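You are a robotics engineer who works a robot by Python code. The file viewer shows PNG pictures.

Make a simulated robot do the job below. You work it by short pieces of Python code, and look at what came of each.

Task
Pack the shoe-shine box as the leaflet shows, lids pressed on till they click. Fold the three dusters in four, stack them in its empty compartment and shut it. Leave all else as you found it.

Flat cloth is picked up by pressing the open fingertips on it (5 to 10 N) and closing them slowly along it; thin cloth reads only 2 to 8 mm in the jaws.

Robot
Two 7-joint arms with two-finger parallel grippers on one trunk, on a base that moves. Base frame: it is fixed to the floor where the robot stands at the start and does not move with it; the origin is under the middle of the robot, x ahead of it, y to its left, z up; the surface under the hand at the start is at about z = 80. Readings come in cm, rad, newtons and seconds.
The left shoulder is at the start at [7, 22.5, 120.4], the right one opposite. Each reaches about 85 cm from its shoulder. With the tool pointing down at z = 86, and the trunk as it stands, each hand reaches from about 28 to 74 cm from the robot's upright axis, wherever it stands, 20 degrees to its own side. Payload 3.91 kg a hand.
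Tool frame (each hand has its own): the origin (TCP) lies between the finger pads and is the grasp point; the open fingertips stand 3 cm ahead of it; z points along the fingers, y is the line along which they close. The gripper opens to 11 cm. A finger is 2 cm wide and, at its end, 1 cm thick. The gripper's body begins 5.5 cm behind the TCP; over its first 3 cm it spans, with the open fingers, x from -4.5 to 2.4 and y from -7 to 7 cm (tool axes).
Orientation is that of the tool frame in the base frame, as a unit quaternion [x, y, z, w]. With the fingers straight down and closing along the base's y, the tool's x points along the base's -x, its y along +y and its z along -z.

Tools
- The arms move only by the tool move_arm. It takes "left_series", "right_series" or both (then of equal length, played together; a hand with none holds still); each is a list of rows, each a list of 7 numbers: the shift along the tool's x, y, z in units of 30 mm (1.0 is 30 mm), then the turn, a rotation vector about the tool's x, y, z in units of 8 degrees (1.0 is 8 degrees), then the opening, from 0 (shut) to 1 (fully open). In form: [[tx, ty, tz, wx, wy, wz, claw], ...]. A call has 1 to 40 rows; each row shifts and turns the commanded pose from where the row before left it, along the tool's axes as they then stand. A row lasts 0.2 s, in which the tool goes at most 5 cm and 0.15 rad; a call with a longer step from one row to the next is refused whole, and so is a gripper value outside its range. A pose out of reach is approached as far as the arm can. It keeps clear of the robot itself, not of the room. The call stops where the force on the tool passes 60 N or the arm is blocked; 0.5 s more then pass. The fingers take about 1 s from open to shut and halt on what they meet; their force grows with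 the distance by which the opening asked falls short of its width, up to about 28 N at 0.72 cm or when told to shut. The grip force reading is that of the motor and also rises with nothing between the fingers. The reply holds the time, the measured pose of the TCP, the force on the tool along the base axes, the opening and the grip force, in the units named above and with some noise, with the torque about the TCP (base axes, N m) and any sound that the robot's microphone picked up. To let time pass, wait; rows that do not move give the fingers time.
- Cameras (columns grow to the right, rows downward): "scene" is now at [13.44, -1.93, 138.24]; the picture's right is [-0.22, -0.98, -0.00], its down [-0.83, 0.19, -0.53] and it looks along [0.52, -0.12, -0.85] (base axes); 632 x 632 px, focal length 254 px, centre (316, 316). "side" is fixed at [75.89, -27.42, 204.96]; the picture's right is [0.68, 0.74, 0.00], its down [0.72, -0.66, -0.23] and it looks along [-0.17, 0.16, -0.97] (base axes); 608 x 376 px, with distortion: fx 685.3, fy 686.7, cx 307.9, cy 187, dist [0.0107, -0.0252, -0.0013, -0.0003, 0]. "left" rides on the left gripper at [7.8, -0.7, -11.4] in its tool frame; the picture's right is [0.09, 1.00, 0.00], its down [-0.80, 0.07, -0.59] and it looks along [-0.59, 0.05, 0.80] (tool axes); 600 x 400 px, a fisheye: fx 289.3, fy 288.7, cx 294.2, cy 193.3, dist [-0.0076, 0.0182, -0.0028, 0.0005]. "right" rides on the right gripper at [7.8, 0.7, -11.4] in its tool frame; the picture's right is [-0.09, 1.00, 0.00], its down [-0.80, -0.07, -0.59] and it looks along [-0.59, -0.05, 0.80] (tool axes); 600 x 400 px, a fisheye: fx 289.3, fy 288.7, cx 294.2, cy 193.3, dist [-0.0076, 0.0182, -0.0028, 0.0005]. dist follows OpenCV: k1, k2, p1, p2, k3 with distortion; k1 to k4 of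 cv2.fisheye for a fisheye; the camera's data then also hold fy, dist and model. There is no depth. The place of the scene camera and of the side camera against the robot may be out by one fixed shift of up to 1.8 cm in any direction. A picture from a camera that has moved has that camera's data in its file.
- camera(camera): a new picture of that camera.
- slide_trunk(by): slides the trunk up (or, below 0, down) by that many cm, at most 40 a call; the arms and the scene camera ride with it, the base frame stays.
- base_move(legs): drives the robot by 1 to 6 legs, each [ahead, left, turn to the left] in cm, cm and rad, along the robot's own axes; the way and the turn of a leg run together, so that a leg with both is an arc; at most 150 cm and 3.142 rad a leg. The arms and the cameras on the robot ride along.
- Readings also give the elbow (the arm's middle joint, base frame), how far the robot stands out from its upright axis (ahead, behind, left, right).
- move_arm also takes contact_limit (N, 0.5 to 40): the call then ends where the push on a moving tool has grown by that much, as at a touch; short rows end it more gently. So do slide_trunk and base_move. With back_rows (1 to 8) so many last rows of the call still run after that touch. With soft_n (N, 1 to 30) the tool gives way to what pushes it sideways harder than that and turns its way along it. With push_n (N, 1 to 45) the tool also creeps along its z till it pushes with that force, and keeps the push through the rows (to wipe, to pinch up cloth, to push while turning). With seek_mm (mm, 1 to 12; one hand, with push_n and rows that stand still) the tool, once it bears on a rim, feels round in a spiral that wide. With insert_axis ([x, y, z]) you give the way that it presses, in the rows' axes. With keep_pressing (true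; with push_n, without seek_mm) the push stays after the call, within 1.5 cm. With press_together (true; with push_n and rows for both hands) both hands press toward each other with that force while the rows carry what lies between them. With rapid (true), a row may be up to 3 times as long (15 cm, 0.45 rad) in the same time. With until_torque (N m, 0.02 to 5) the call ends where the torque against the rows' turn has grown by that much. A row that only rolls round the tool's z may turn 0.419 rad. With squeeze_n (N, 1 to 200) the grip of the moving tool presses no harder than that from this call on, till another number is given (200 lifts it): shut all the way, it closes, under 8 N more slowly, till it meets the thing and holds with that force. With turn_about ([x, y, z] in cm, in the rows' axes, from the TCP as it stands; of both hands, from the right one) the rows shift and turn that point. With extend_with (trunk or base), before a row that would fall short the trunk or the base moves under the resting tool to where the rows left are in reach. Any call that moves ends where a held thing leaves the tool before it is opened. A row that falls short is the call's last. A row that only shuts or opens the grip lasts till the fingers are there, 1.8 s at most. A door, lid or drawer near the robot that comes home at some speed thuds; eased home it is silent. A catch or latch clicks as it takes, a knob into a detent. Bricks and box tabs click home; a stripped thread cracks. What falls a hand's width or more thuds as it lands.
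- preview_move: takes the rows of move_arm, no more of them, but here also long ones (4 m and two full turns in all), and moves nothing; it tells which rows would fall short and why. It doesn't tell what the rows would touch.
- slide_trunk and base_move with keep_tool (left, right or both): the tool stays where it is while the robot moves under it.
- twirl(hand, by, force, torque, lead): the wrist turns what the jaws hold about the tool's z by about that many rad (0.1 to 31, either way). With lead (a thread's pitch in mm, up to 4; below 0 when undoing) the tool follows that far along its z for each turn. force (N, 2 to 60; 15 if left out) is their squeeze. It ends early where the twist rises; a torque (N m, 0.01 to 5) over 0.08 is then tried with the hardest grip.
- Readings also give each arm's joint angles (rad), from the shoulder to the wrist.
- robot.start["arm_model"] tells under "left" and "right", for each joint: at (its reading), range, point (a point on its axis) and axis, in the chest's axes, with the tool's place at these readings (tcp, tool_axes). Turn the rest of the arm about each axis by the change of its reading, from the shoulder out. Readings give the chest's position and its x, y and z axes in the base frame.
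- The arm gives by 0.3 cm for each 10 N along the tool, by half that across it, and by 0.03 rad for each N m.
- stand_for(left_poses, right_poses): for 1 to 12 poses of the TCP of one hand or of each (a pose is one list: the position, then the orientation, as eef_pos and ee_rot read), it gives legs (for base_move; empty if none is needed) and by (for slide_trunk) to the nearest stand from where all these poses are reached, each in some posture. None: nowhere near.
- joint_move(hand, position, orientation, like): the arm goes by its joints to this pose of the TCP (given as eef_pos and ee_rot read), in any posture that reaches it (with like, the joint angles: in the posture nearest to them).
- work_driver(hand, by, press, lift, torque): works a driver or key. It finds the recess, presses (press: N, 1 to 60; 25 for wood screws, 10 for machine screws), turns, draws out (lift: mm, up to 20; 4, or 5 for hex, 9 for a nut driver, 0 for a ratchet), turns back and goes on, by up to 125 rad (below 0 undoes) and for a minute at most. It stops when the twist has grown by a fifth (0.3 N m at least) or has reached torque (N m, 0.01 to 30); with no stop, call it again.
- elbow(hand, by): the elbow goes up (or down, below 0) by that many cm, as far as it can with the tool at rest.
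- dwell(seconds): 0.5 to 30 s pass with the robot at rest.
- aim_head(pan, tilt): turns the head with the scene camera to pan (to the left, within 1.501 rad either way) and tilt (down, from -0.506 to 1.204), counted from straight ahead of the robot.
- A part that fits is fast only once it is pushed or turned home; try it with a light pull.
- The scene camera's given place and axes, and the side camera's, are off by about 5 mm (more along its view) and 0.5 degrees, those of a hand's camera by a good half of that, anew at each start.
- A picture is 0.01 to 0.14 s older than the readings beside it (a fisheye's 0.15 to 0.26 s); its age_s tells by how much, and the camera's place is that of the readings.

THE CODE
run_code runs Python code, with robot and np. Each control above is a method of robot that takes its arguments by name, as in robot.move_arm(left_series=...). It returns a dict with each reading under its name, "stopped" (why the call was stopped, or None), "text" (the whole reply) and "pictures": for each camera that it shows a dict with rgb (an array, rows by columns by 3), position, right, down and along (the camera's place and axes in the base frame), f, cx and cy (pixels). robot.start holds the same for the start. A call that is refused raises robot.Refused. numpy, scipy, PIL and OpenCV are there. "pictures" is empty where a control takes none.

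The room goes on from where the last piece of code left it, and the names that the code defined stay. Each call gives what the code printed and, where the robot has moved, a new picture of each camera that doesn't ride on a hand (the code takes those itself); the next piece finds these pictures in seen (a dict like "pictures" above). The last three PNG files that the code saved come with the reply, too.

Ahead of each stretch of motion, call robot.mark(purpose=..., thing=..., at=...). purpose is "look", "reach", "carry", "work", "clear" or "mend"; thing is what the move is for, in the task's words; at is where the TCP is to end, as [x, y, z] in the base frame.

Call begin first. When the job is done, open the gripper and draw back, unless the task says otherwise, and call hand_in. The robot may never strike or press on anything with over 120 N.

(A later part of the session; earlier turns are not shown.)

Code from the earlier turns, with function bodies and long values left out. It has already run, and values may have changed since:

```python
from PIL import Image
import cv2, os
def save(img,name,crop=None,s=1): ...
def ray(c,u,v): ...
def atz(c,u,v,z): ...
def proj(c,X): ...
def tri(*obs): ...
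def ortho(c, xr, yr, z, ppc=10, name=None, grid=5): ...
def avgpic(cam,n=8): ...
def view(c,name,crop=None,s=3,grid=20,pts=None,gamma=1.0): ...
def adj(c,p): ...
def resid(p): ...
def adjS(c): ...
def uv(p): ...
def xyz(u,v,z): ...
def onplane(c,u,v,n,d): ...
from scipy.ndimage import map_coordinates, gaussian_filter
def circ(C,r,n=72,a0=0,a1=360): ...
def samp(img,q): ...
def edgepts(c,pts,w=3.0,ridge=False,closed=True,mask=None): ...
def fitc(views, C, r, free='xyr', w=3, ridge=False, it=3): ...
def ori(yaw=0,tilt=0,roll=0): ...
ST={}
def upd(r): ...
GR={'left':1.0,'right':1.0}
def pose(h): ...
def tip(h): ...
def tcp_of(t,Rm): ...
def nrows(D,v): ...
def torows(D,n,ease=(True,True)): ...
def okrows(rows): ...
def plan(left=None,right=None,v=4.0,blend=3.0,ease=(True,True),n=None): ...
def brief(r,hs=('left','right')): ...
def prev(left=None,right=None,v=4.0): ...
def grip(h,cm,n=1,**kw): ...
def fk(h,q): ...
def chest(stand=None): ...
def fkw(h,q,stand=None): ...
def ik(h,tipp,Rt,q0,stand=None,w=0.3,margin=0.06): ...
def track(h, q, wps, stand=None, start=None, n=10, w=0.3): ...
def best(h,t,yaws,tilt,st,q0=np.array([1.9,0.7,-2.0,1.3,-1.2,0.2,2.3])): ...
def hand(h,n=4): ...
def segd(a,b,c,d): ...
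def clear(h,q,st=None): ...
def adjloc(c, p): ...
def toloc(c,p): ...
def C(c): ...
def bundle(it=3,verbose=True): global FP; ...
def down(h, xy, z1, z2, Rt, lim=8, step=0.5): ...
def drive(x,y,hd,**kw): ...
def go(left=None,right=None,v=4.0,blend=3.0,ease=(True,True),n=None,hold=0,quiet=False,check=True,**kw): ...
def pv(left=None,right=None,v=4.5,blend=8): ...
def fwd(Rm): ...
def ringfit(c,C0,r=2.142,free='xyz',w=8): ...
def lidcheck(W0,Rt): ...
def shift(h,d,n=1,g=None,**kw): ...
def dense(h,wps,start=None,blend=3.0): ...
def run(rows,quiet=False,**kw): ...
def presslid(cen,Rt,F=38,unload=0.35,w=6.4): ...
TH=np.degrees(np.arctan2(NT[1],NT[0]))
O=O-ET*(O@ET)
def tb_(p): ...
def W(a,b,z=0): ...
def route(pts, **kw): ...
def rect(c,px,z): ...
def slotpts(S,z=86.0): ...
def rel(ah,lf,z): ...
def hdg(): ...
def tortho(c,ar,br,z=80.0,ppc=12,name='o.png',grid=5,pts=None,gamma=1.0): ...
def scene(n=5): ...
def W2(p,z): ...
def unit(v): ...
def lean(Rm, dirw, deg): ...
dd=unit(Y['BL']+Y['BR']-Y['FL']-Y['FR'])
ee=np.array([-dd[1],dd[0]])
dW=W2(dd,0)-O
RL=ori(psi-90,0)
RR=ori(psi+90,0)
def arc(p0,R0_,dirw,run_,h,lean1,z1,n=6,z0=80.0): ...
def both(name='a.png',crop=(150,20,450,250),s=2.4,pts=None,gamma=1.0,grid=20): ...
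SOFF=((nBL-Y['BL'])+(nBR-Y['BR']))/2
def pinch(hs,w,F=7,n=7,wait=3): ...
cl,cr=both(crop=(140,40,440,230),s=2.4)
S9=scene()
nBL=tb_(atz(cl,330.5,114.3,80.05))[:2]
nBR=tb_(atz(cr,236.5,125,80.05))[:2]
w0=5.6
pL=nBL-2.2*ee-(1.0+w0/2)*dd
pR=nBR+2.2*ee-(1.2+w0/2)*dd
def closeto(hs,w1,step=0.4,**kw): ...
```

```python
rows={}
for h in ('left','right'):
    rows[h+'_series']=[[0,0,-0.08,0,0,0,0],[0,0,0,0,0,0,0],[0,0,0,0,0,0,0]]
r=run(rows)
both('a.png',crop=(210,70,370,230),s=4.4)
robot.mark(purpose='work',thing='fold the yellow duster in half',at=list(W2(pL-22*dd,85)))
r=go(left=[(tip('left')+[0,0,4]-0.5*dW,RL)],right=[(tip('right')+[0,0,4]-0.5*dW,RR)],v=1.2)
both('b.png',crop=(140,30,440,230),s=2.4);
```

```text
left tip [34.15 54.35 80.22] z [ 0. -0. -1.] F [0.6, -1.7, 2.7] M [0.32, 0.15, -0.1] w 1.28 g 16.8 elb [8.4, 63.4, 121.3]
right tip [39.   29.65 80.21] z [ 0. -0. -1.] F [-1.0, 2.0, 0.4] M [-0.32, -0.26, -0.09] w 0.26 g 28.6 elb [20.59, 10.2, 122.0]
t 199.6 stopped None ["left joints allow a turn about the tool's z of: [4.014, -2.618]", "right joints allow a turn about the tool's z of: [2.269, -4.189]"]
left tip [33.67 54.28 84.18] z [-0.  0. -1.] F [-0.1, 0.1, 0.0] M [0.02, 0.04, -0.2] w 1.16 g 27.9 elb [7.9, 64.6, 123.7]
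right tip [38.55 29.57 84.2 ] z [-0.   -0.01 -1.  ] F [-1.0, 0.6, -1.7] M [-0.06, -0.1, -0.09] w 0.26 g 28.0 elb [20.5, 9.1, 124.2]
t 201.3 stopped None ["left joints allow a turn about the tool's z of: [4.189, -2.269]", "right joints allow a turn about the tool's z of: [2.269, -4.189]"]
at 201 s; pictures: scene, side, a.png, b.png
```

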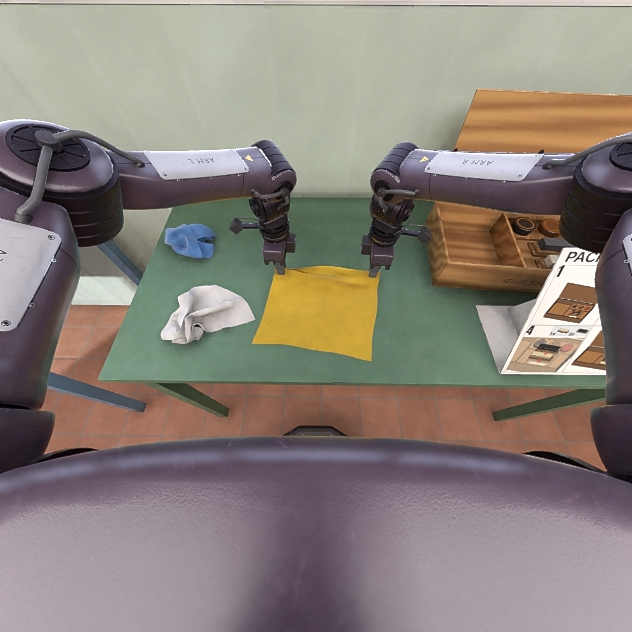

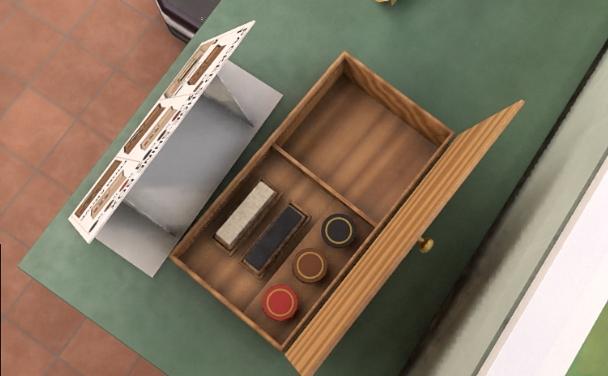

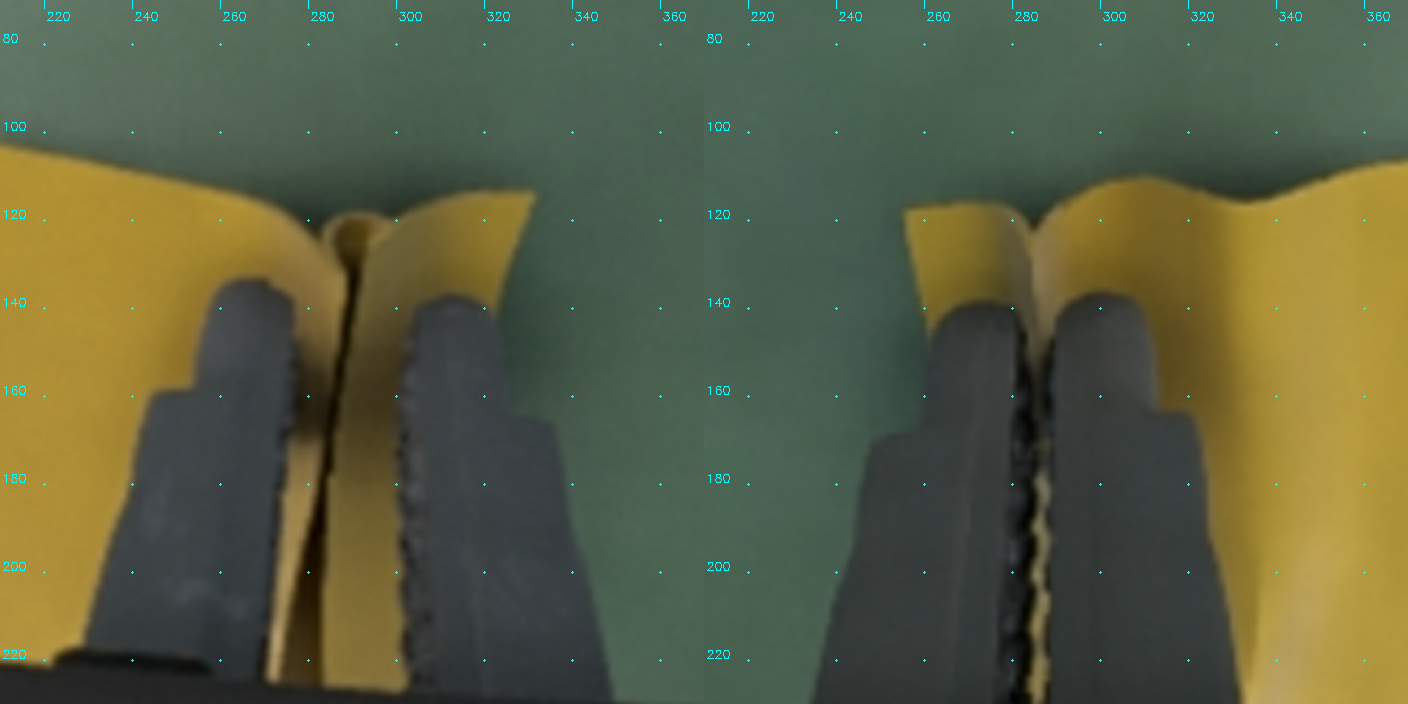

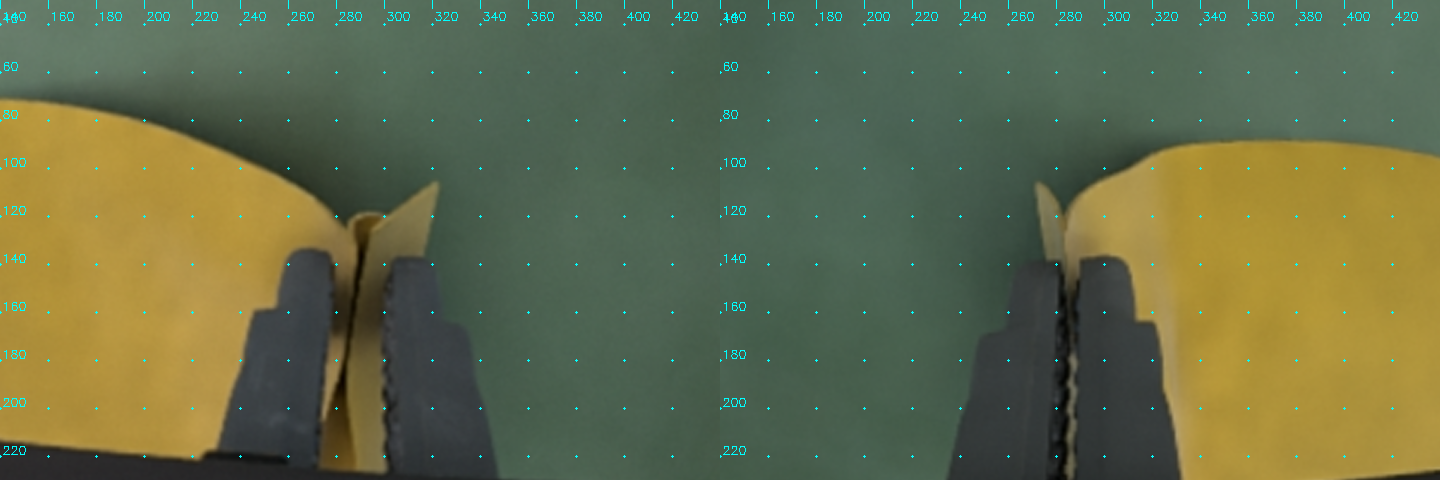

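```python
S9=scene(); im=tortho(S9,(-2,42),(8,58),ppc=18,name='b.png',gamma=1.3)
def mask_of(im,col):
    r_,g_,b_=[im[...,k].astype(int) for k in range(3)]
    if col=='y': return (r_>g_)&(g_-b_>45)&(r_-b_>70)&(r_-g_<50)
    if col=='b': return (b_>g_+12)&(b_>r_+30)
    if col=='w': return (r_>g_-6)&(abs(r_-b_)<25)&(r_+g_+b_>360)
def quad(c,col,ar,br,z=80.05,ppc=12):
    im=tortho(c,ar,br,z,ppc,None); m=mask_of(im,col).astype(np.uint8)
    n,lab,st,_=cv2.connectedComponentsWithStats(m); k=1+np.argmax(st[1:,4]); jj,ii=np.nonzero(lab==k)
    P_=np.stack([ar[1]-jj/ppc,br[1]-ii/ppc],-1)
    return {n:P_[np.argmax(P_@np.array(v))] for n,v in (('FL',(-1,1)),('FR',(-1,-1)),('BL',(1,1)),('BR',(1,-1)))},st[k,4]/ppc**2
q,ar_=quad(S9,'y',(-2,42),(8,58)); print(q,ar_)
print(tb_(tip('left')),tb_(tip('right')),SOFF)
```

```text
{'FL': array([ 9.5 , 51.58]), 'FR': array([ 5.42, 22.  ]), 'BL': array([33.  , 47.92]), 'BR': array([32.58, 17.  ])} 797.9791666666666
[29.52 44.93 84.18] [28.5  19.76 84.2 ] [-0.62 -0.6 ]
at 201 s; pictures: b.png
```

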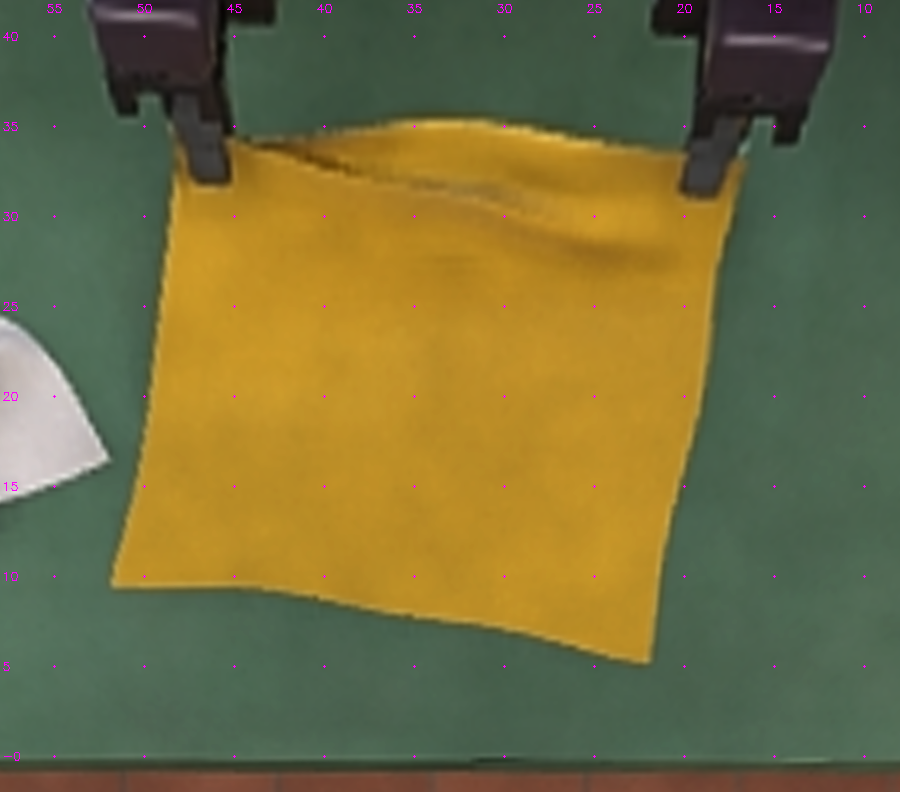

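```python
FL=q['FL']+SOFF; FR=q['FR']+SOFF
ee=unit(FL-FR); dd=np.array([ee[1],-ee[0]]); psi=TH+np.degrees(np.arctan2(dd[1],dd[0])); dW=W2(dd,0)-O
RL=ori(psi-90,0); RR=ori(psi+90,0)
TL=FL+8.6*dd-2.3*ee; TR=FR+6.9*dd+2.4*ee
def over(t0,T,R0_,dirw,prof,ln):
    out=[]
    for s,h,l in prof: out.append((np.r_[(t0+(T-t0)*s)[:2],80+h],lean(R0_,dirw,-ln*l)))
    return out
prof=[(0.22,7.3,0.2),(0.55,8.2,0.55),(0.87,5.5,0.85),(1,2.6,1)]
wl=over(tip('left'),W2(TL,0),RL,-dW,prof,40); wr=over(tip('right'),W2(TR,0),RR,-dW,prof,40)
r=go(left=wl,right=wr,v=2.0,blend=2)
both('a.png',crop=(60,0,520,230),s=1.6)
S9=scene(); tortho(S9,(-2,42),(8,58),ppc=18,name='b.png',gamma=1.3);
```

```text
left tip [21.07 53.99 82.62] z [ 0.64  0.06 -0.77] F [-1.3, -1.7, 0.9] M [0.1, -0.02, 0.12] w 0.44 g 8.8 elb [-3.0, 78.9, 120.9]
right tip [21.66 28.68 82.54] z [ 0.64  0.07 -0.76] F [-1.0, 2.4, 0.6] M [-0.08, 0.0, -0.22] w 0.26 g 28.0 elb [20.6, 9.5, 121.3]
t 205.1 stopped None ["left joints allow a turn about the tool's z of: [4.189, -5.061]", "right joints allow a turn about the tool's z of: [1.047, -5.236]"]
at 205 s; pictures: scene, side, a.png, b.png
```

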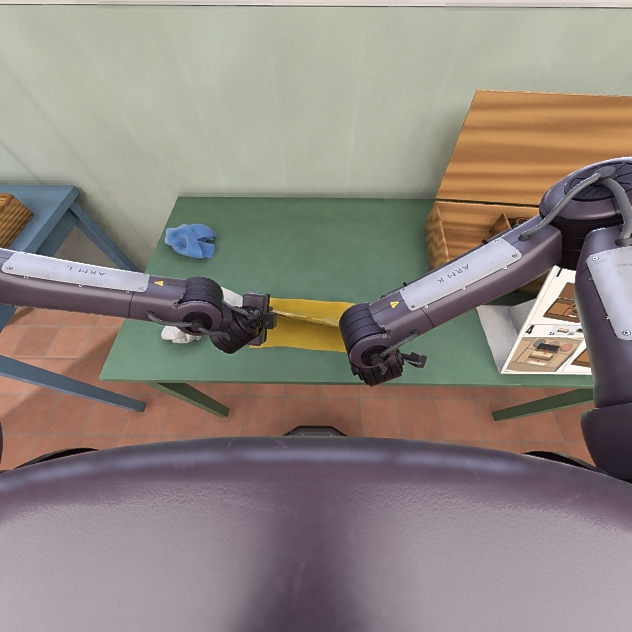

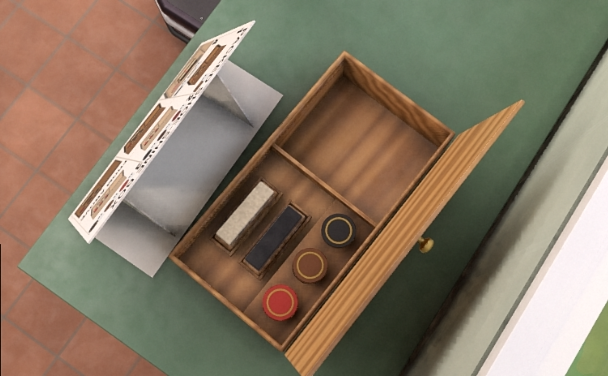

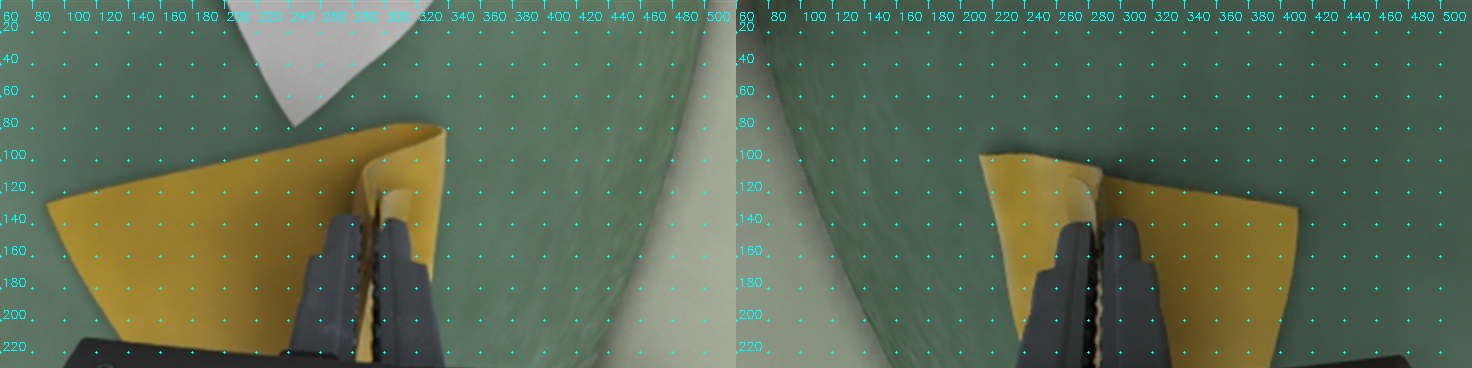

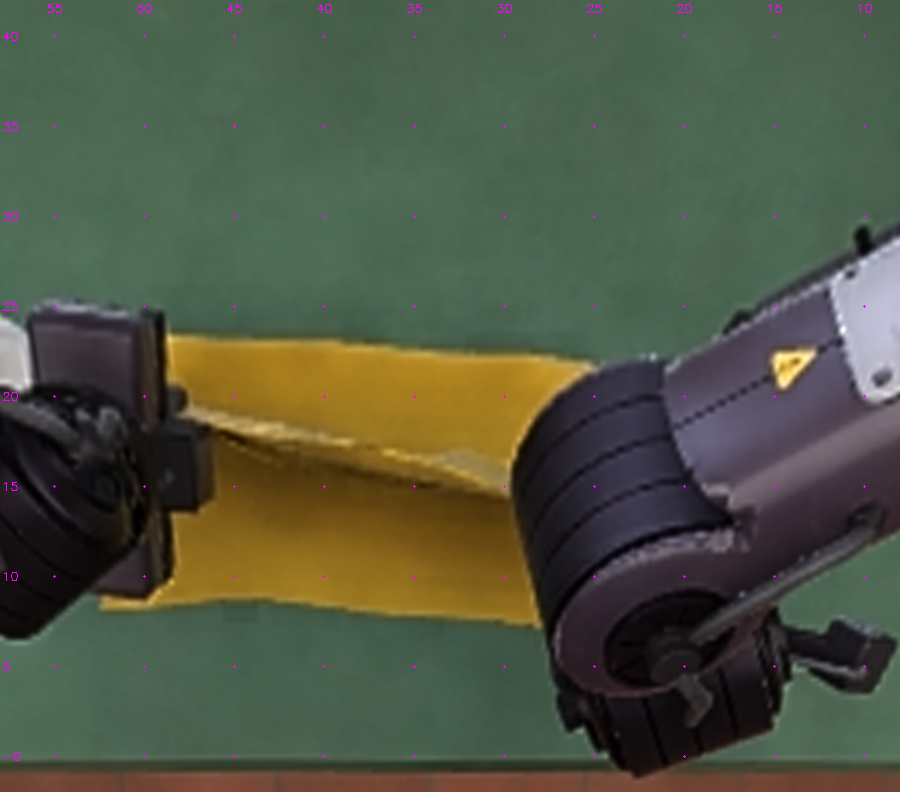

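```python
robot.mark(purpose='clear',thing='yellow duster',at=list(W2(TL-5*dd,93)))
r=run({h+'_series':[[0,0,-0.05,0,0,0,x/11] for x in (1.5,3,4,4,4)] for h in ('left','right')})
both('a.png',crop=(140,30,440,230),s=2.4)
tl,Rl_=tip('left'),pose('left')[1]; tr_,Rr_=tip('right'),pose('right')[1]
r=go(left=[(tl-5*dW+[0,0,1.5],Rl_),(tl-6*dW+[0,0,6],lean(RL,dW,25))],right=[(tr_-5*dW+[0,0,1.5],Rr_),(tr_-6*dW+[0,0,6],lean(RR,dW,25))],v=1.8,blend=2)
both('b.png',crop=(60,0,520,230),s=1.6)
S9=scene(); tortho(S9,(-2,42),(8,58),ppc=18,name='c.png',gamma=1.3);
```

```text
left tip [20.59 53.86 83.19] z [ 0.64  0.06 -0.77] F [-2.5, -1.4, 1.6] M [0.36, 0.03, 0.06] w 4.05 g 0.0 elb [-3.3, 79.1, 121.0]
right tip [21.26 28.64 83.08] z [ 0.64  0.07 -0.77] F [-0.2, 1.4, -0.7] M [-0.16, -0.14, -0.27] w 4.05 g 0.1 elb [20.6, 10.3, 122.1]
t 206.7 stopped None ["left joints allow a turn about the tool's z of: [4.189, -5.061]", "right joints allow a turn about the tool's z of: [0.873, -5.411]"]
left tip [14.65 53.3  89.19] z [ 0.42  0.05 -0.91] F [-1.7, -1.6, 1.1] M [0.17, -0.05, 0.03] w 4.05 g 0.1 elb [-3.5, 79.2, 123.7]
right tip [15.2  28.08 89.09] z [ 0.42  0.04 -0.91] F [-0.1, 0.4, 0.1] M [-0.06, 0.06, 0.13] w 4.05 g 0.1 elb [18.6, 9.8, 132.7]
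t 209.3 stopped None ["left joints allow a turn about the tool's z of: [4.538, -1.745]", "right joints allow a turn about the tool's z of: [0.873, -5.236]"]
at 209 s; pictures: scene, side, a.png, b.png, c.png
```

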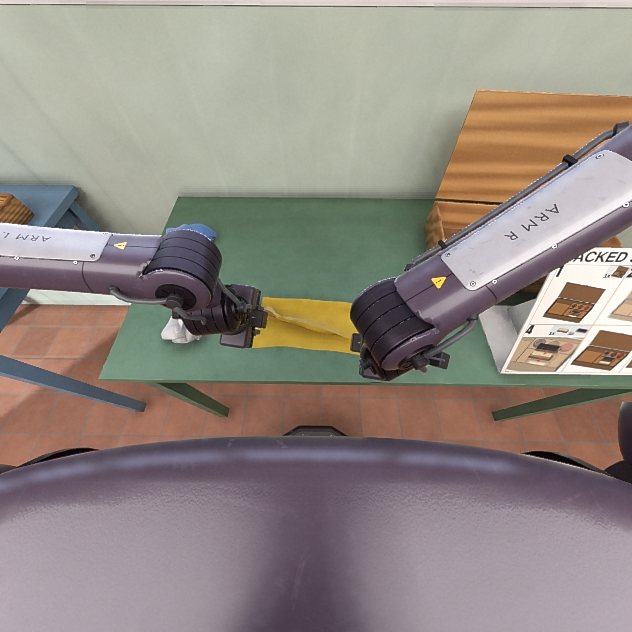

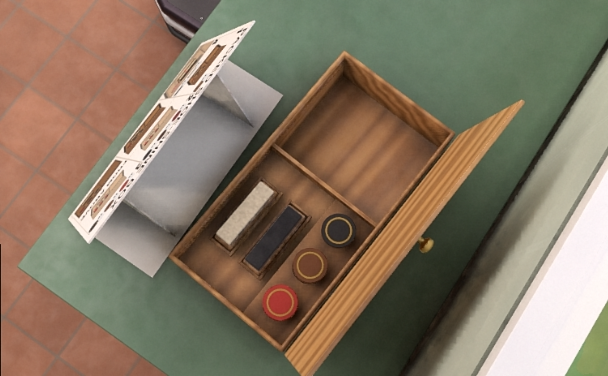

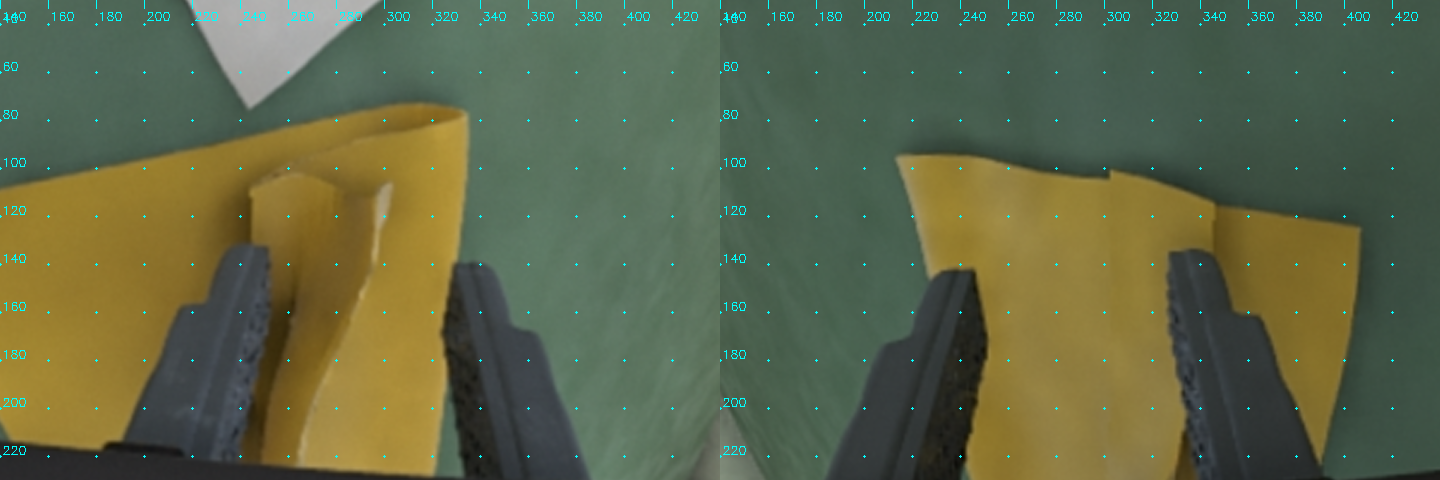

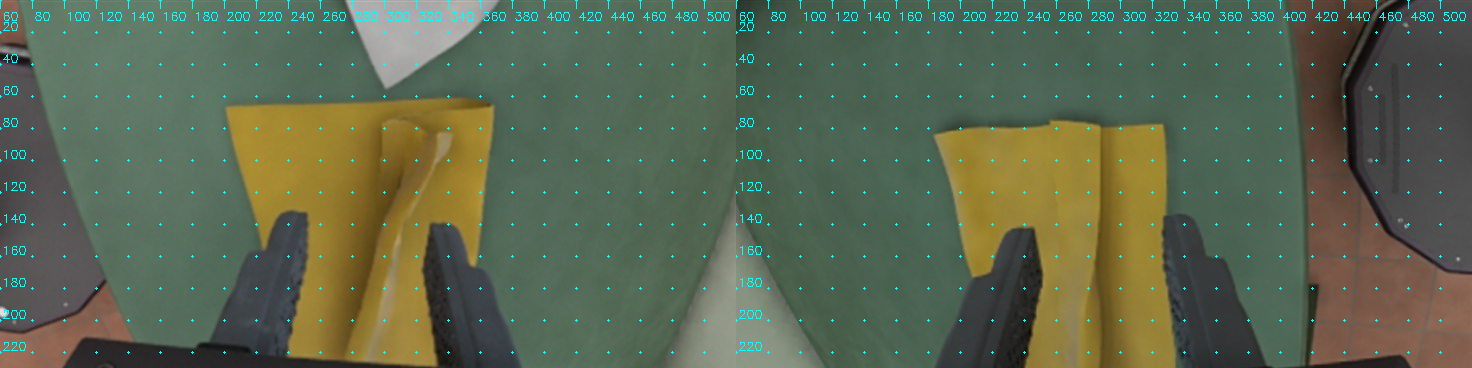

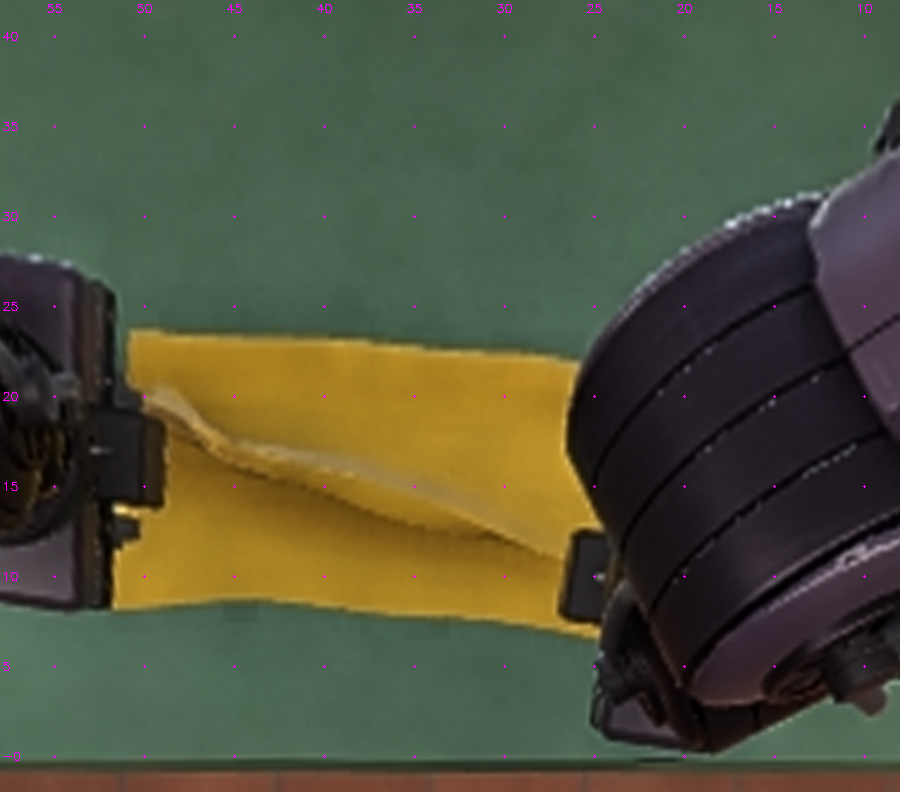

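```python
cl=C(hand('left',8)); cr=C(hand('right',8))
def enh(c):
    c=dict(c); g=c['rgb'].astype(float); lo=gaussian_filter(g,(6,6,0)); c['rgb']=np.clip(g*1.25+2.2*(g-lo),0,255).astype(np.uint8); return c
view(enh(cl),'a.png',(180,45,380,230),6,10); view(enh(cr),'b.png',(165,55,365,240),6,10)
print('L',[tb_(atz(cl,*p,z)) for p,z in [((201,66),80.05),((368,66),80.5),((299,76),80.6),((340,82),81.5)]])
print('R',[tb_(atz(cr,*p,z)) for p,z in [((327,77),80.05),((184,83),80.5),((287,78),80.6),((256,76),80.8)]])
```

```text
L [array([ 7.88, 51.88, 80.05]), array([22.89, 49.7 , 80.5 ]), array([15.6 , 49.65, 80.6 ]), array([19.09, 48.84, 81.5 ])]
R [array([ 6.  , 21.63, 80.05]), array([20.8 , 19.85, 80.5 ]), array([ 9.13, 21.24, 80.6 ]), array([11.81, 20.64, 80.8 ])]
at 209 s; pictures: a.png, b.png
```

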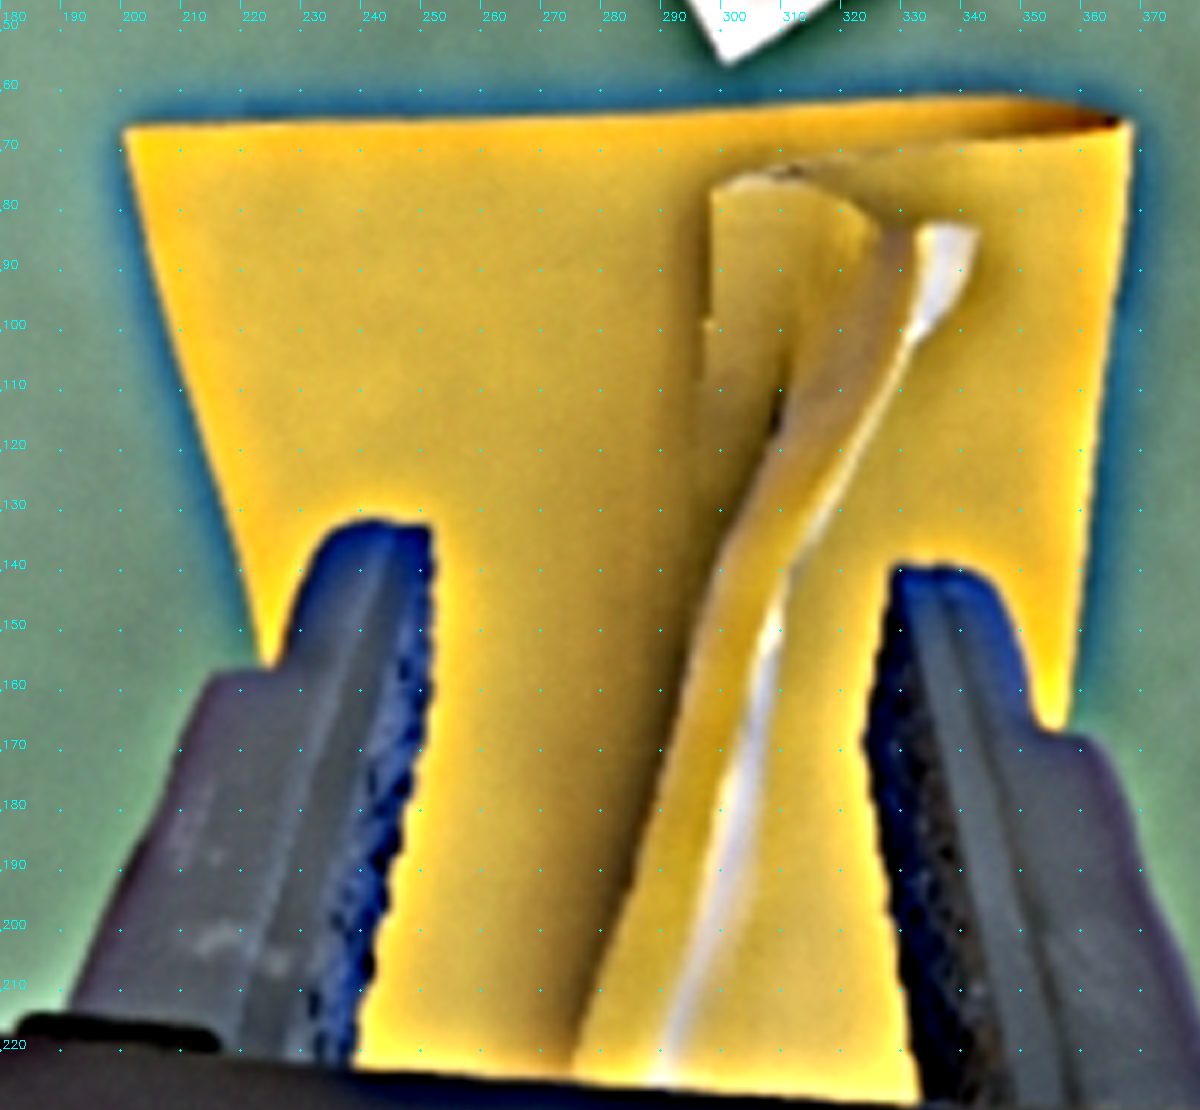

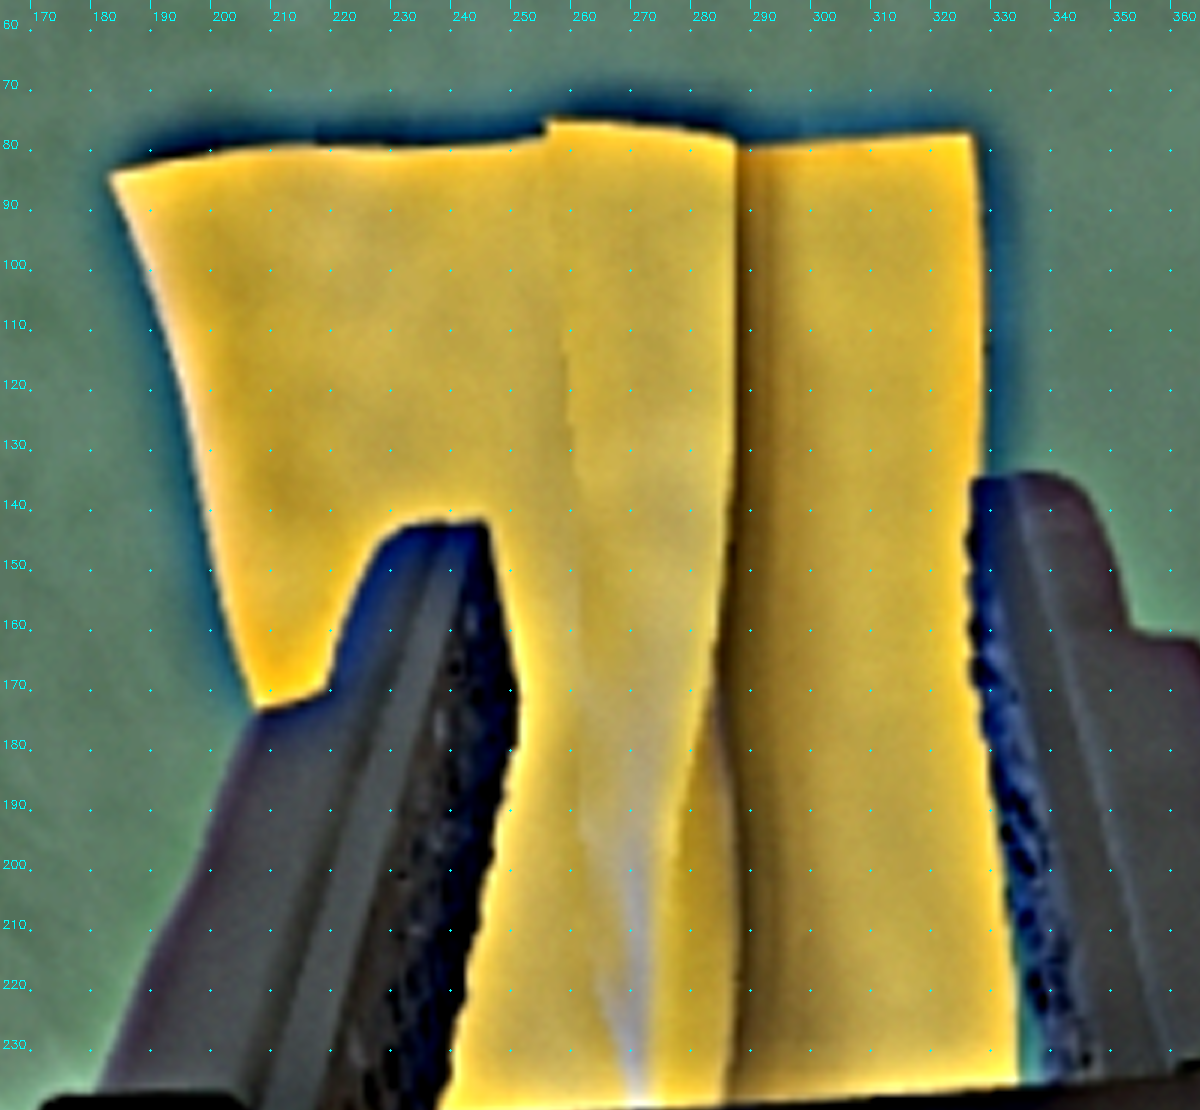

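```python
cs=scene()
tortho(cs,(-2,66),(-20,92),80.0,9,'s.png')
cl,cr=both('a.png',(60,0,540,330),1.8)
c2=robot.camera(camera='side')
print(c2['pictures'].keys())
Image.fromarray(c2['pictures']['side']['rgb']).resize((1216,752)).save('side.png')
```

```text
dict_keys(['side'])
at 209 s; pictures: s.png, a.png, side.png
```

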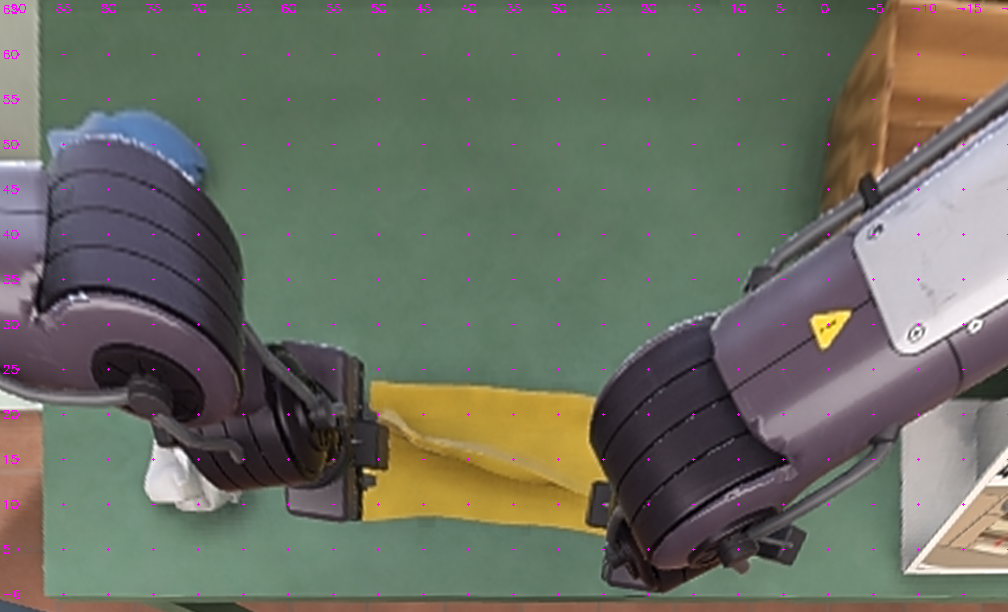

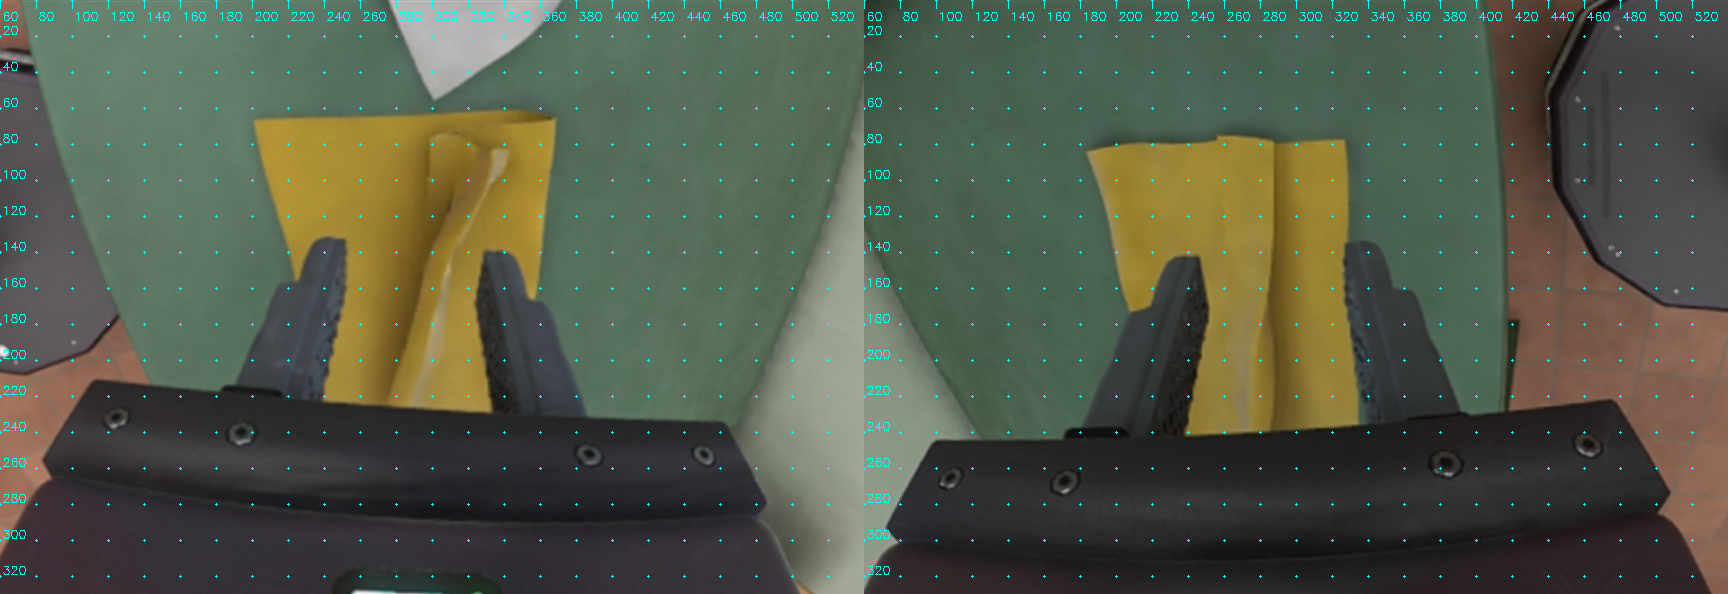

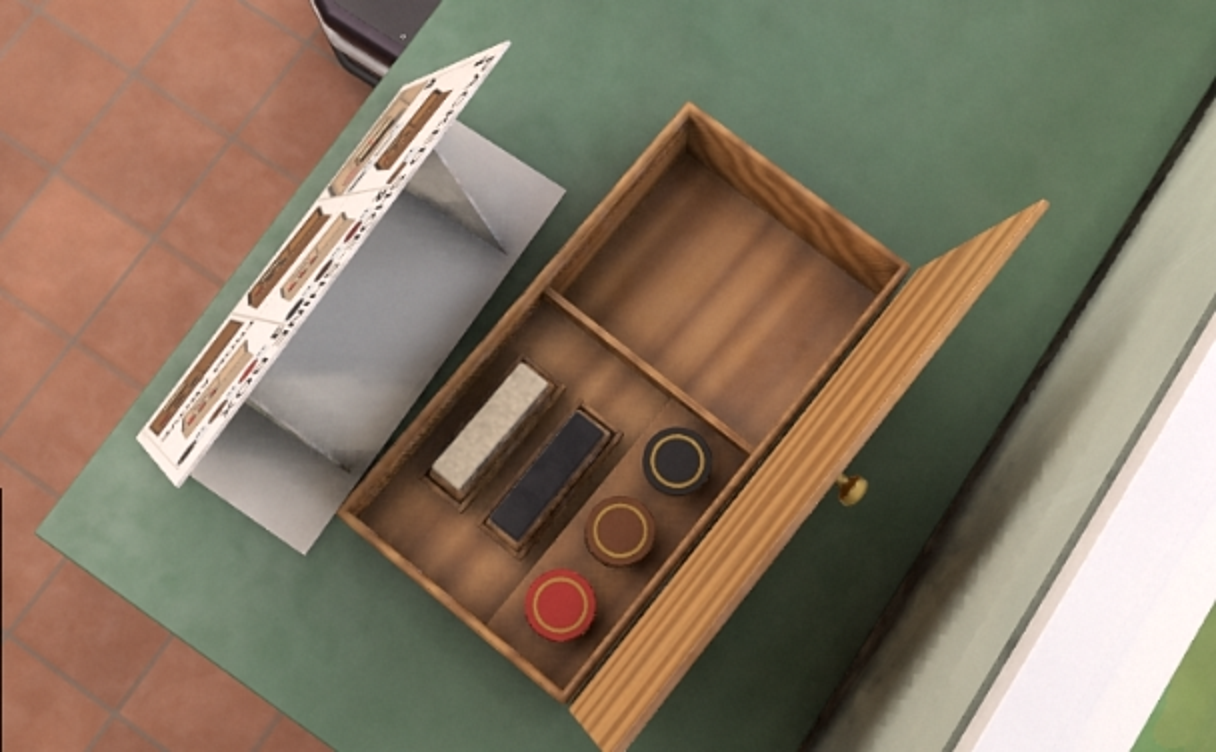

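```python
cl=C(hand('left',8)); cr=C(hand('right',8)); cs=scene(8)
def enh2(c,lo,hi):
    d=dict(c); x=c['rgb'].astype(float); d['rgb']=np.clip((x-lo)/(hi-lo)*255,0,255).astype(np.uint8); return d
view(enh2(cl,20,210),'l.png',(190,40,380,240),5,10)
view(enh2(cr,20,200),'r.png',(170,60,360,250),5,10)
q=proj(cs,np.array([W(5,55,80),W(25,55,80),W(5,18,80),W(25,18,80)])); print(q)
x0,y0=q.min(0).astype(int)-5; x1,y1=q.max(0).astype(int)+5
view(enh2(cs,20,220),'s.png',(x0,y0,x1,y1),7,10)
for c in (cl,cr,cs): print(tb_(c['position']),c['position'][2])
```

```text
[[236.52 359.21]
 [248.45 292.58]
 [387.27 361.03]
 [378.35 293.83]]
[  5.52  56.77 101.94] 101.94361637203602
[ -2.02  17.3  100.87] 100.86916040515119
[-16.75  34.97 139.34] 139.34489860461625
at 209 s; pictures: l.png, r.png, s.png
```

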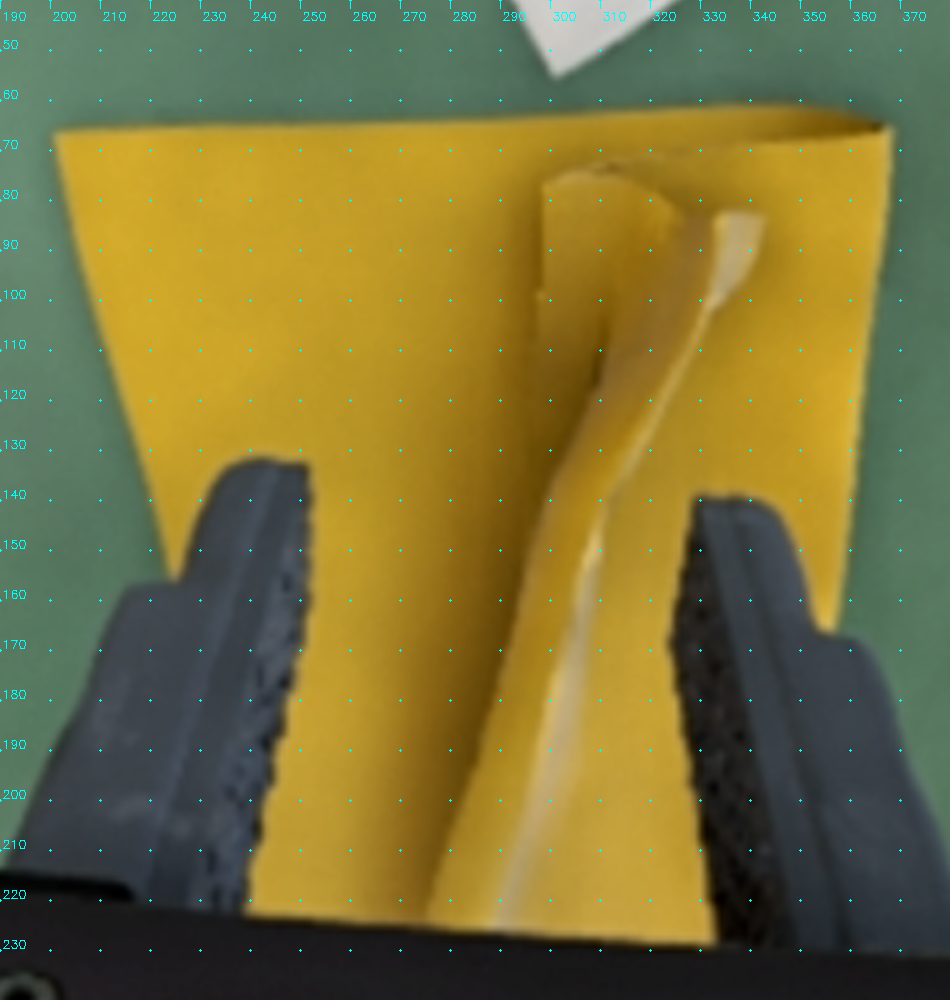

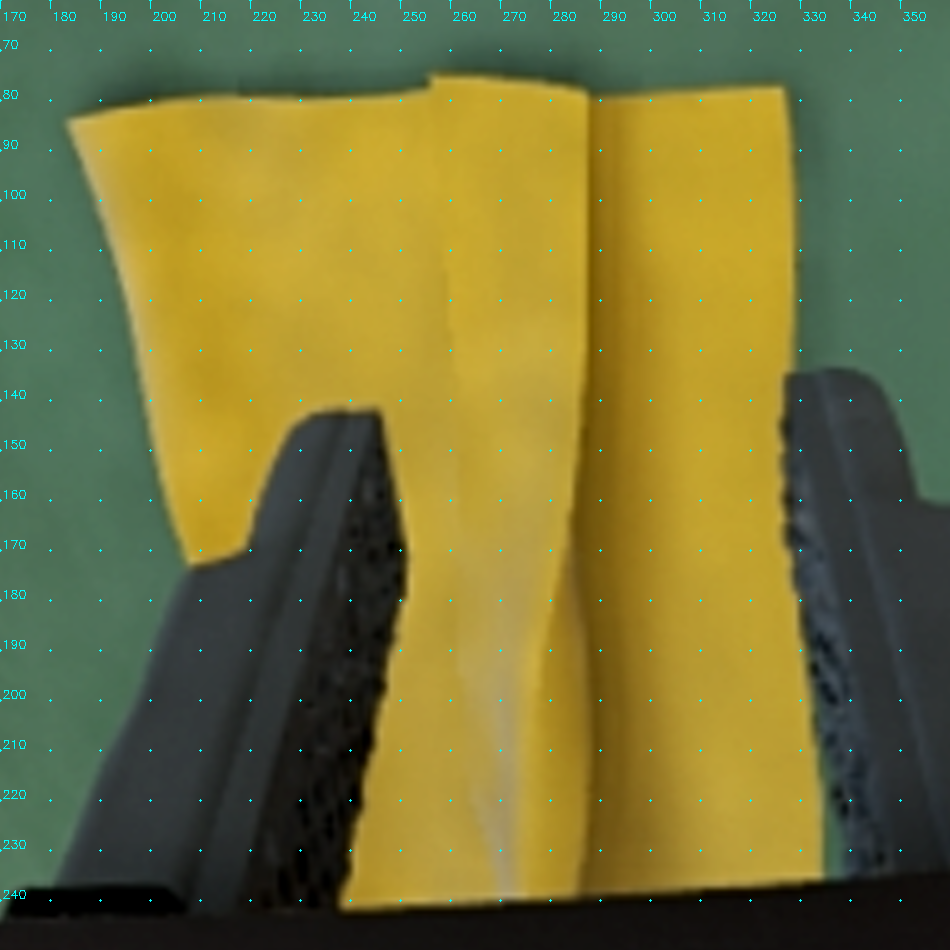

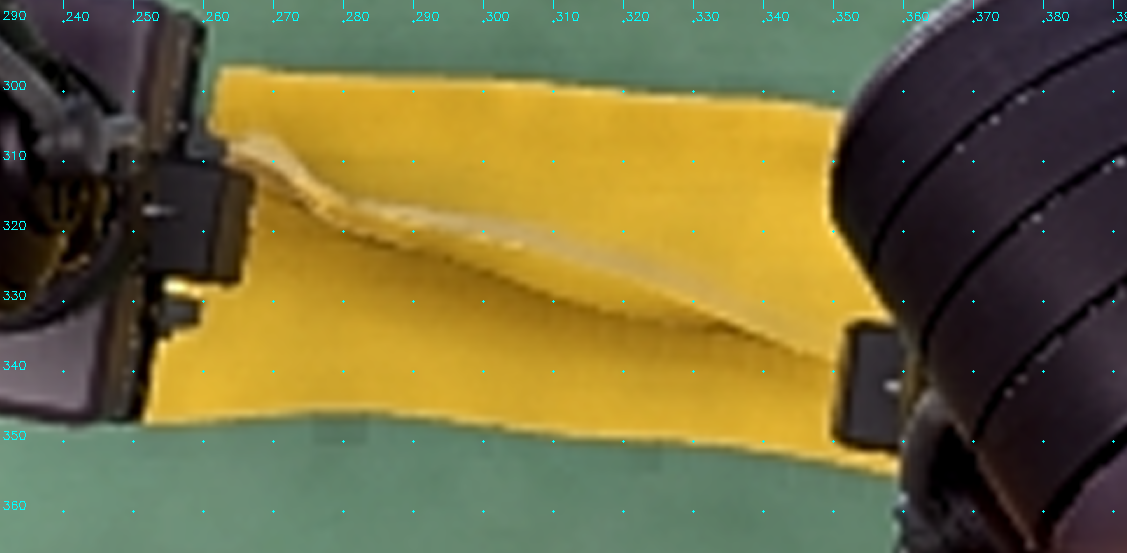

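```python
tortho(enh2(cl,20,210),(2,28),(28,56),80.4,30,'l.png',grid=2)
tortho(enh2(cr,20,200),(2,28),(16,44),80.4,30,'r.png',grid=2)
print(psi,dW,dd,TH, tb_(tip('left')),tb_(tip('right')))
print(ST['left_joints'] if 'left_joints' in ST else [k for k in ST])
am=robot.start['arm_model']
for h in ('left','right'):
    print(h,[ (j['range']) for j in (am[h]['joints'] if isinstance(am[h],dict) and 'joints' in am[h] else [])])
```

```text
5.628234782586852 [1.  0.1 0. ] [ 0.99 -0.14] 13.487009506673507 [10.8  48.41 89.19] [ 5.45 23.76 89.09]
['stopped', 't', 'left_eef_pos', 'left_ee_rot', 'left_wrist_force', 'left_moment', 'left_gripper_width', 'left_finger_force', 'left_joint angles', 'left_elbow', 'right_eef_pos', 'right_ee_rot', 'right_wrist_force', 'right_moment', 'right_gripper_width', 'right_finger_force', 'right_joint angles', 'right_elbow', 'trunk travel left (down, up)', 'robot x, y, heading', 'stands out', 'chest position', 'chest axes', 'head pan, tilt', "left joints allow a turn about the tool's z of", "right joints allow a turn about the tool's z of", 'left_mean force', 'right_mean force', 'right hand out of reach, approached as far as the arm can', 'stopped in row 5 (left hand)', 'stopped in row 6 (left hand)', 'heard', 'stopped in row 4 (left hand)']
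left []
right []
at 209 s; pictures: l.png, r.png
```

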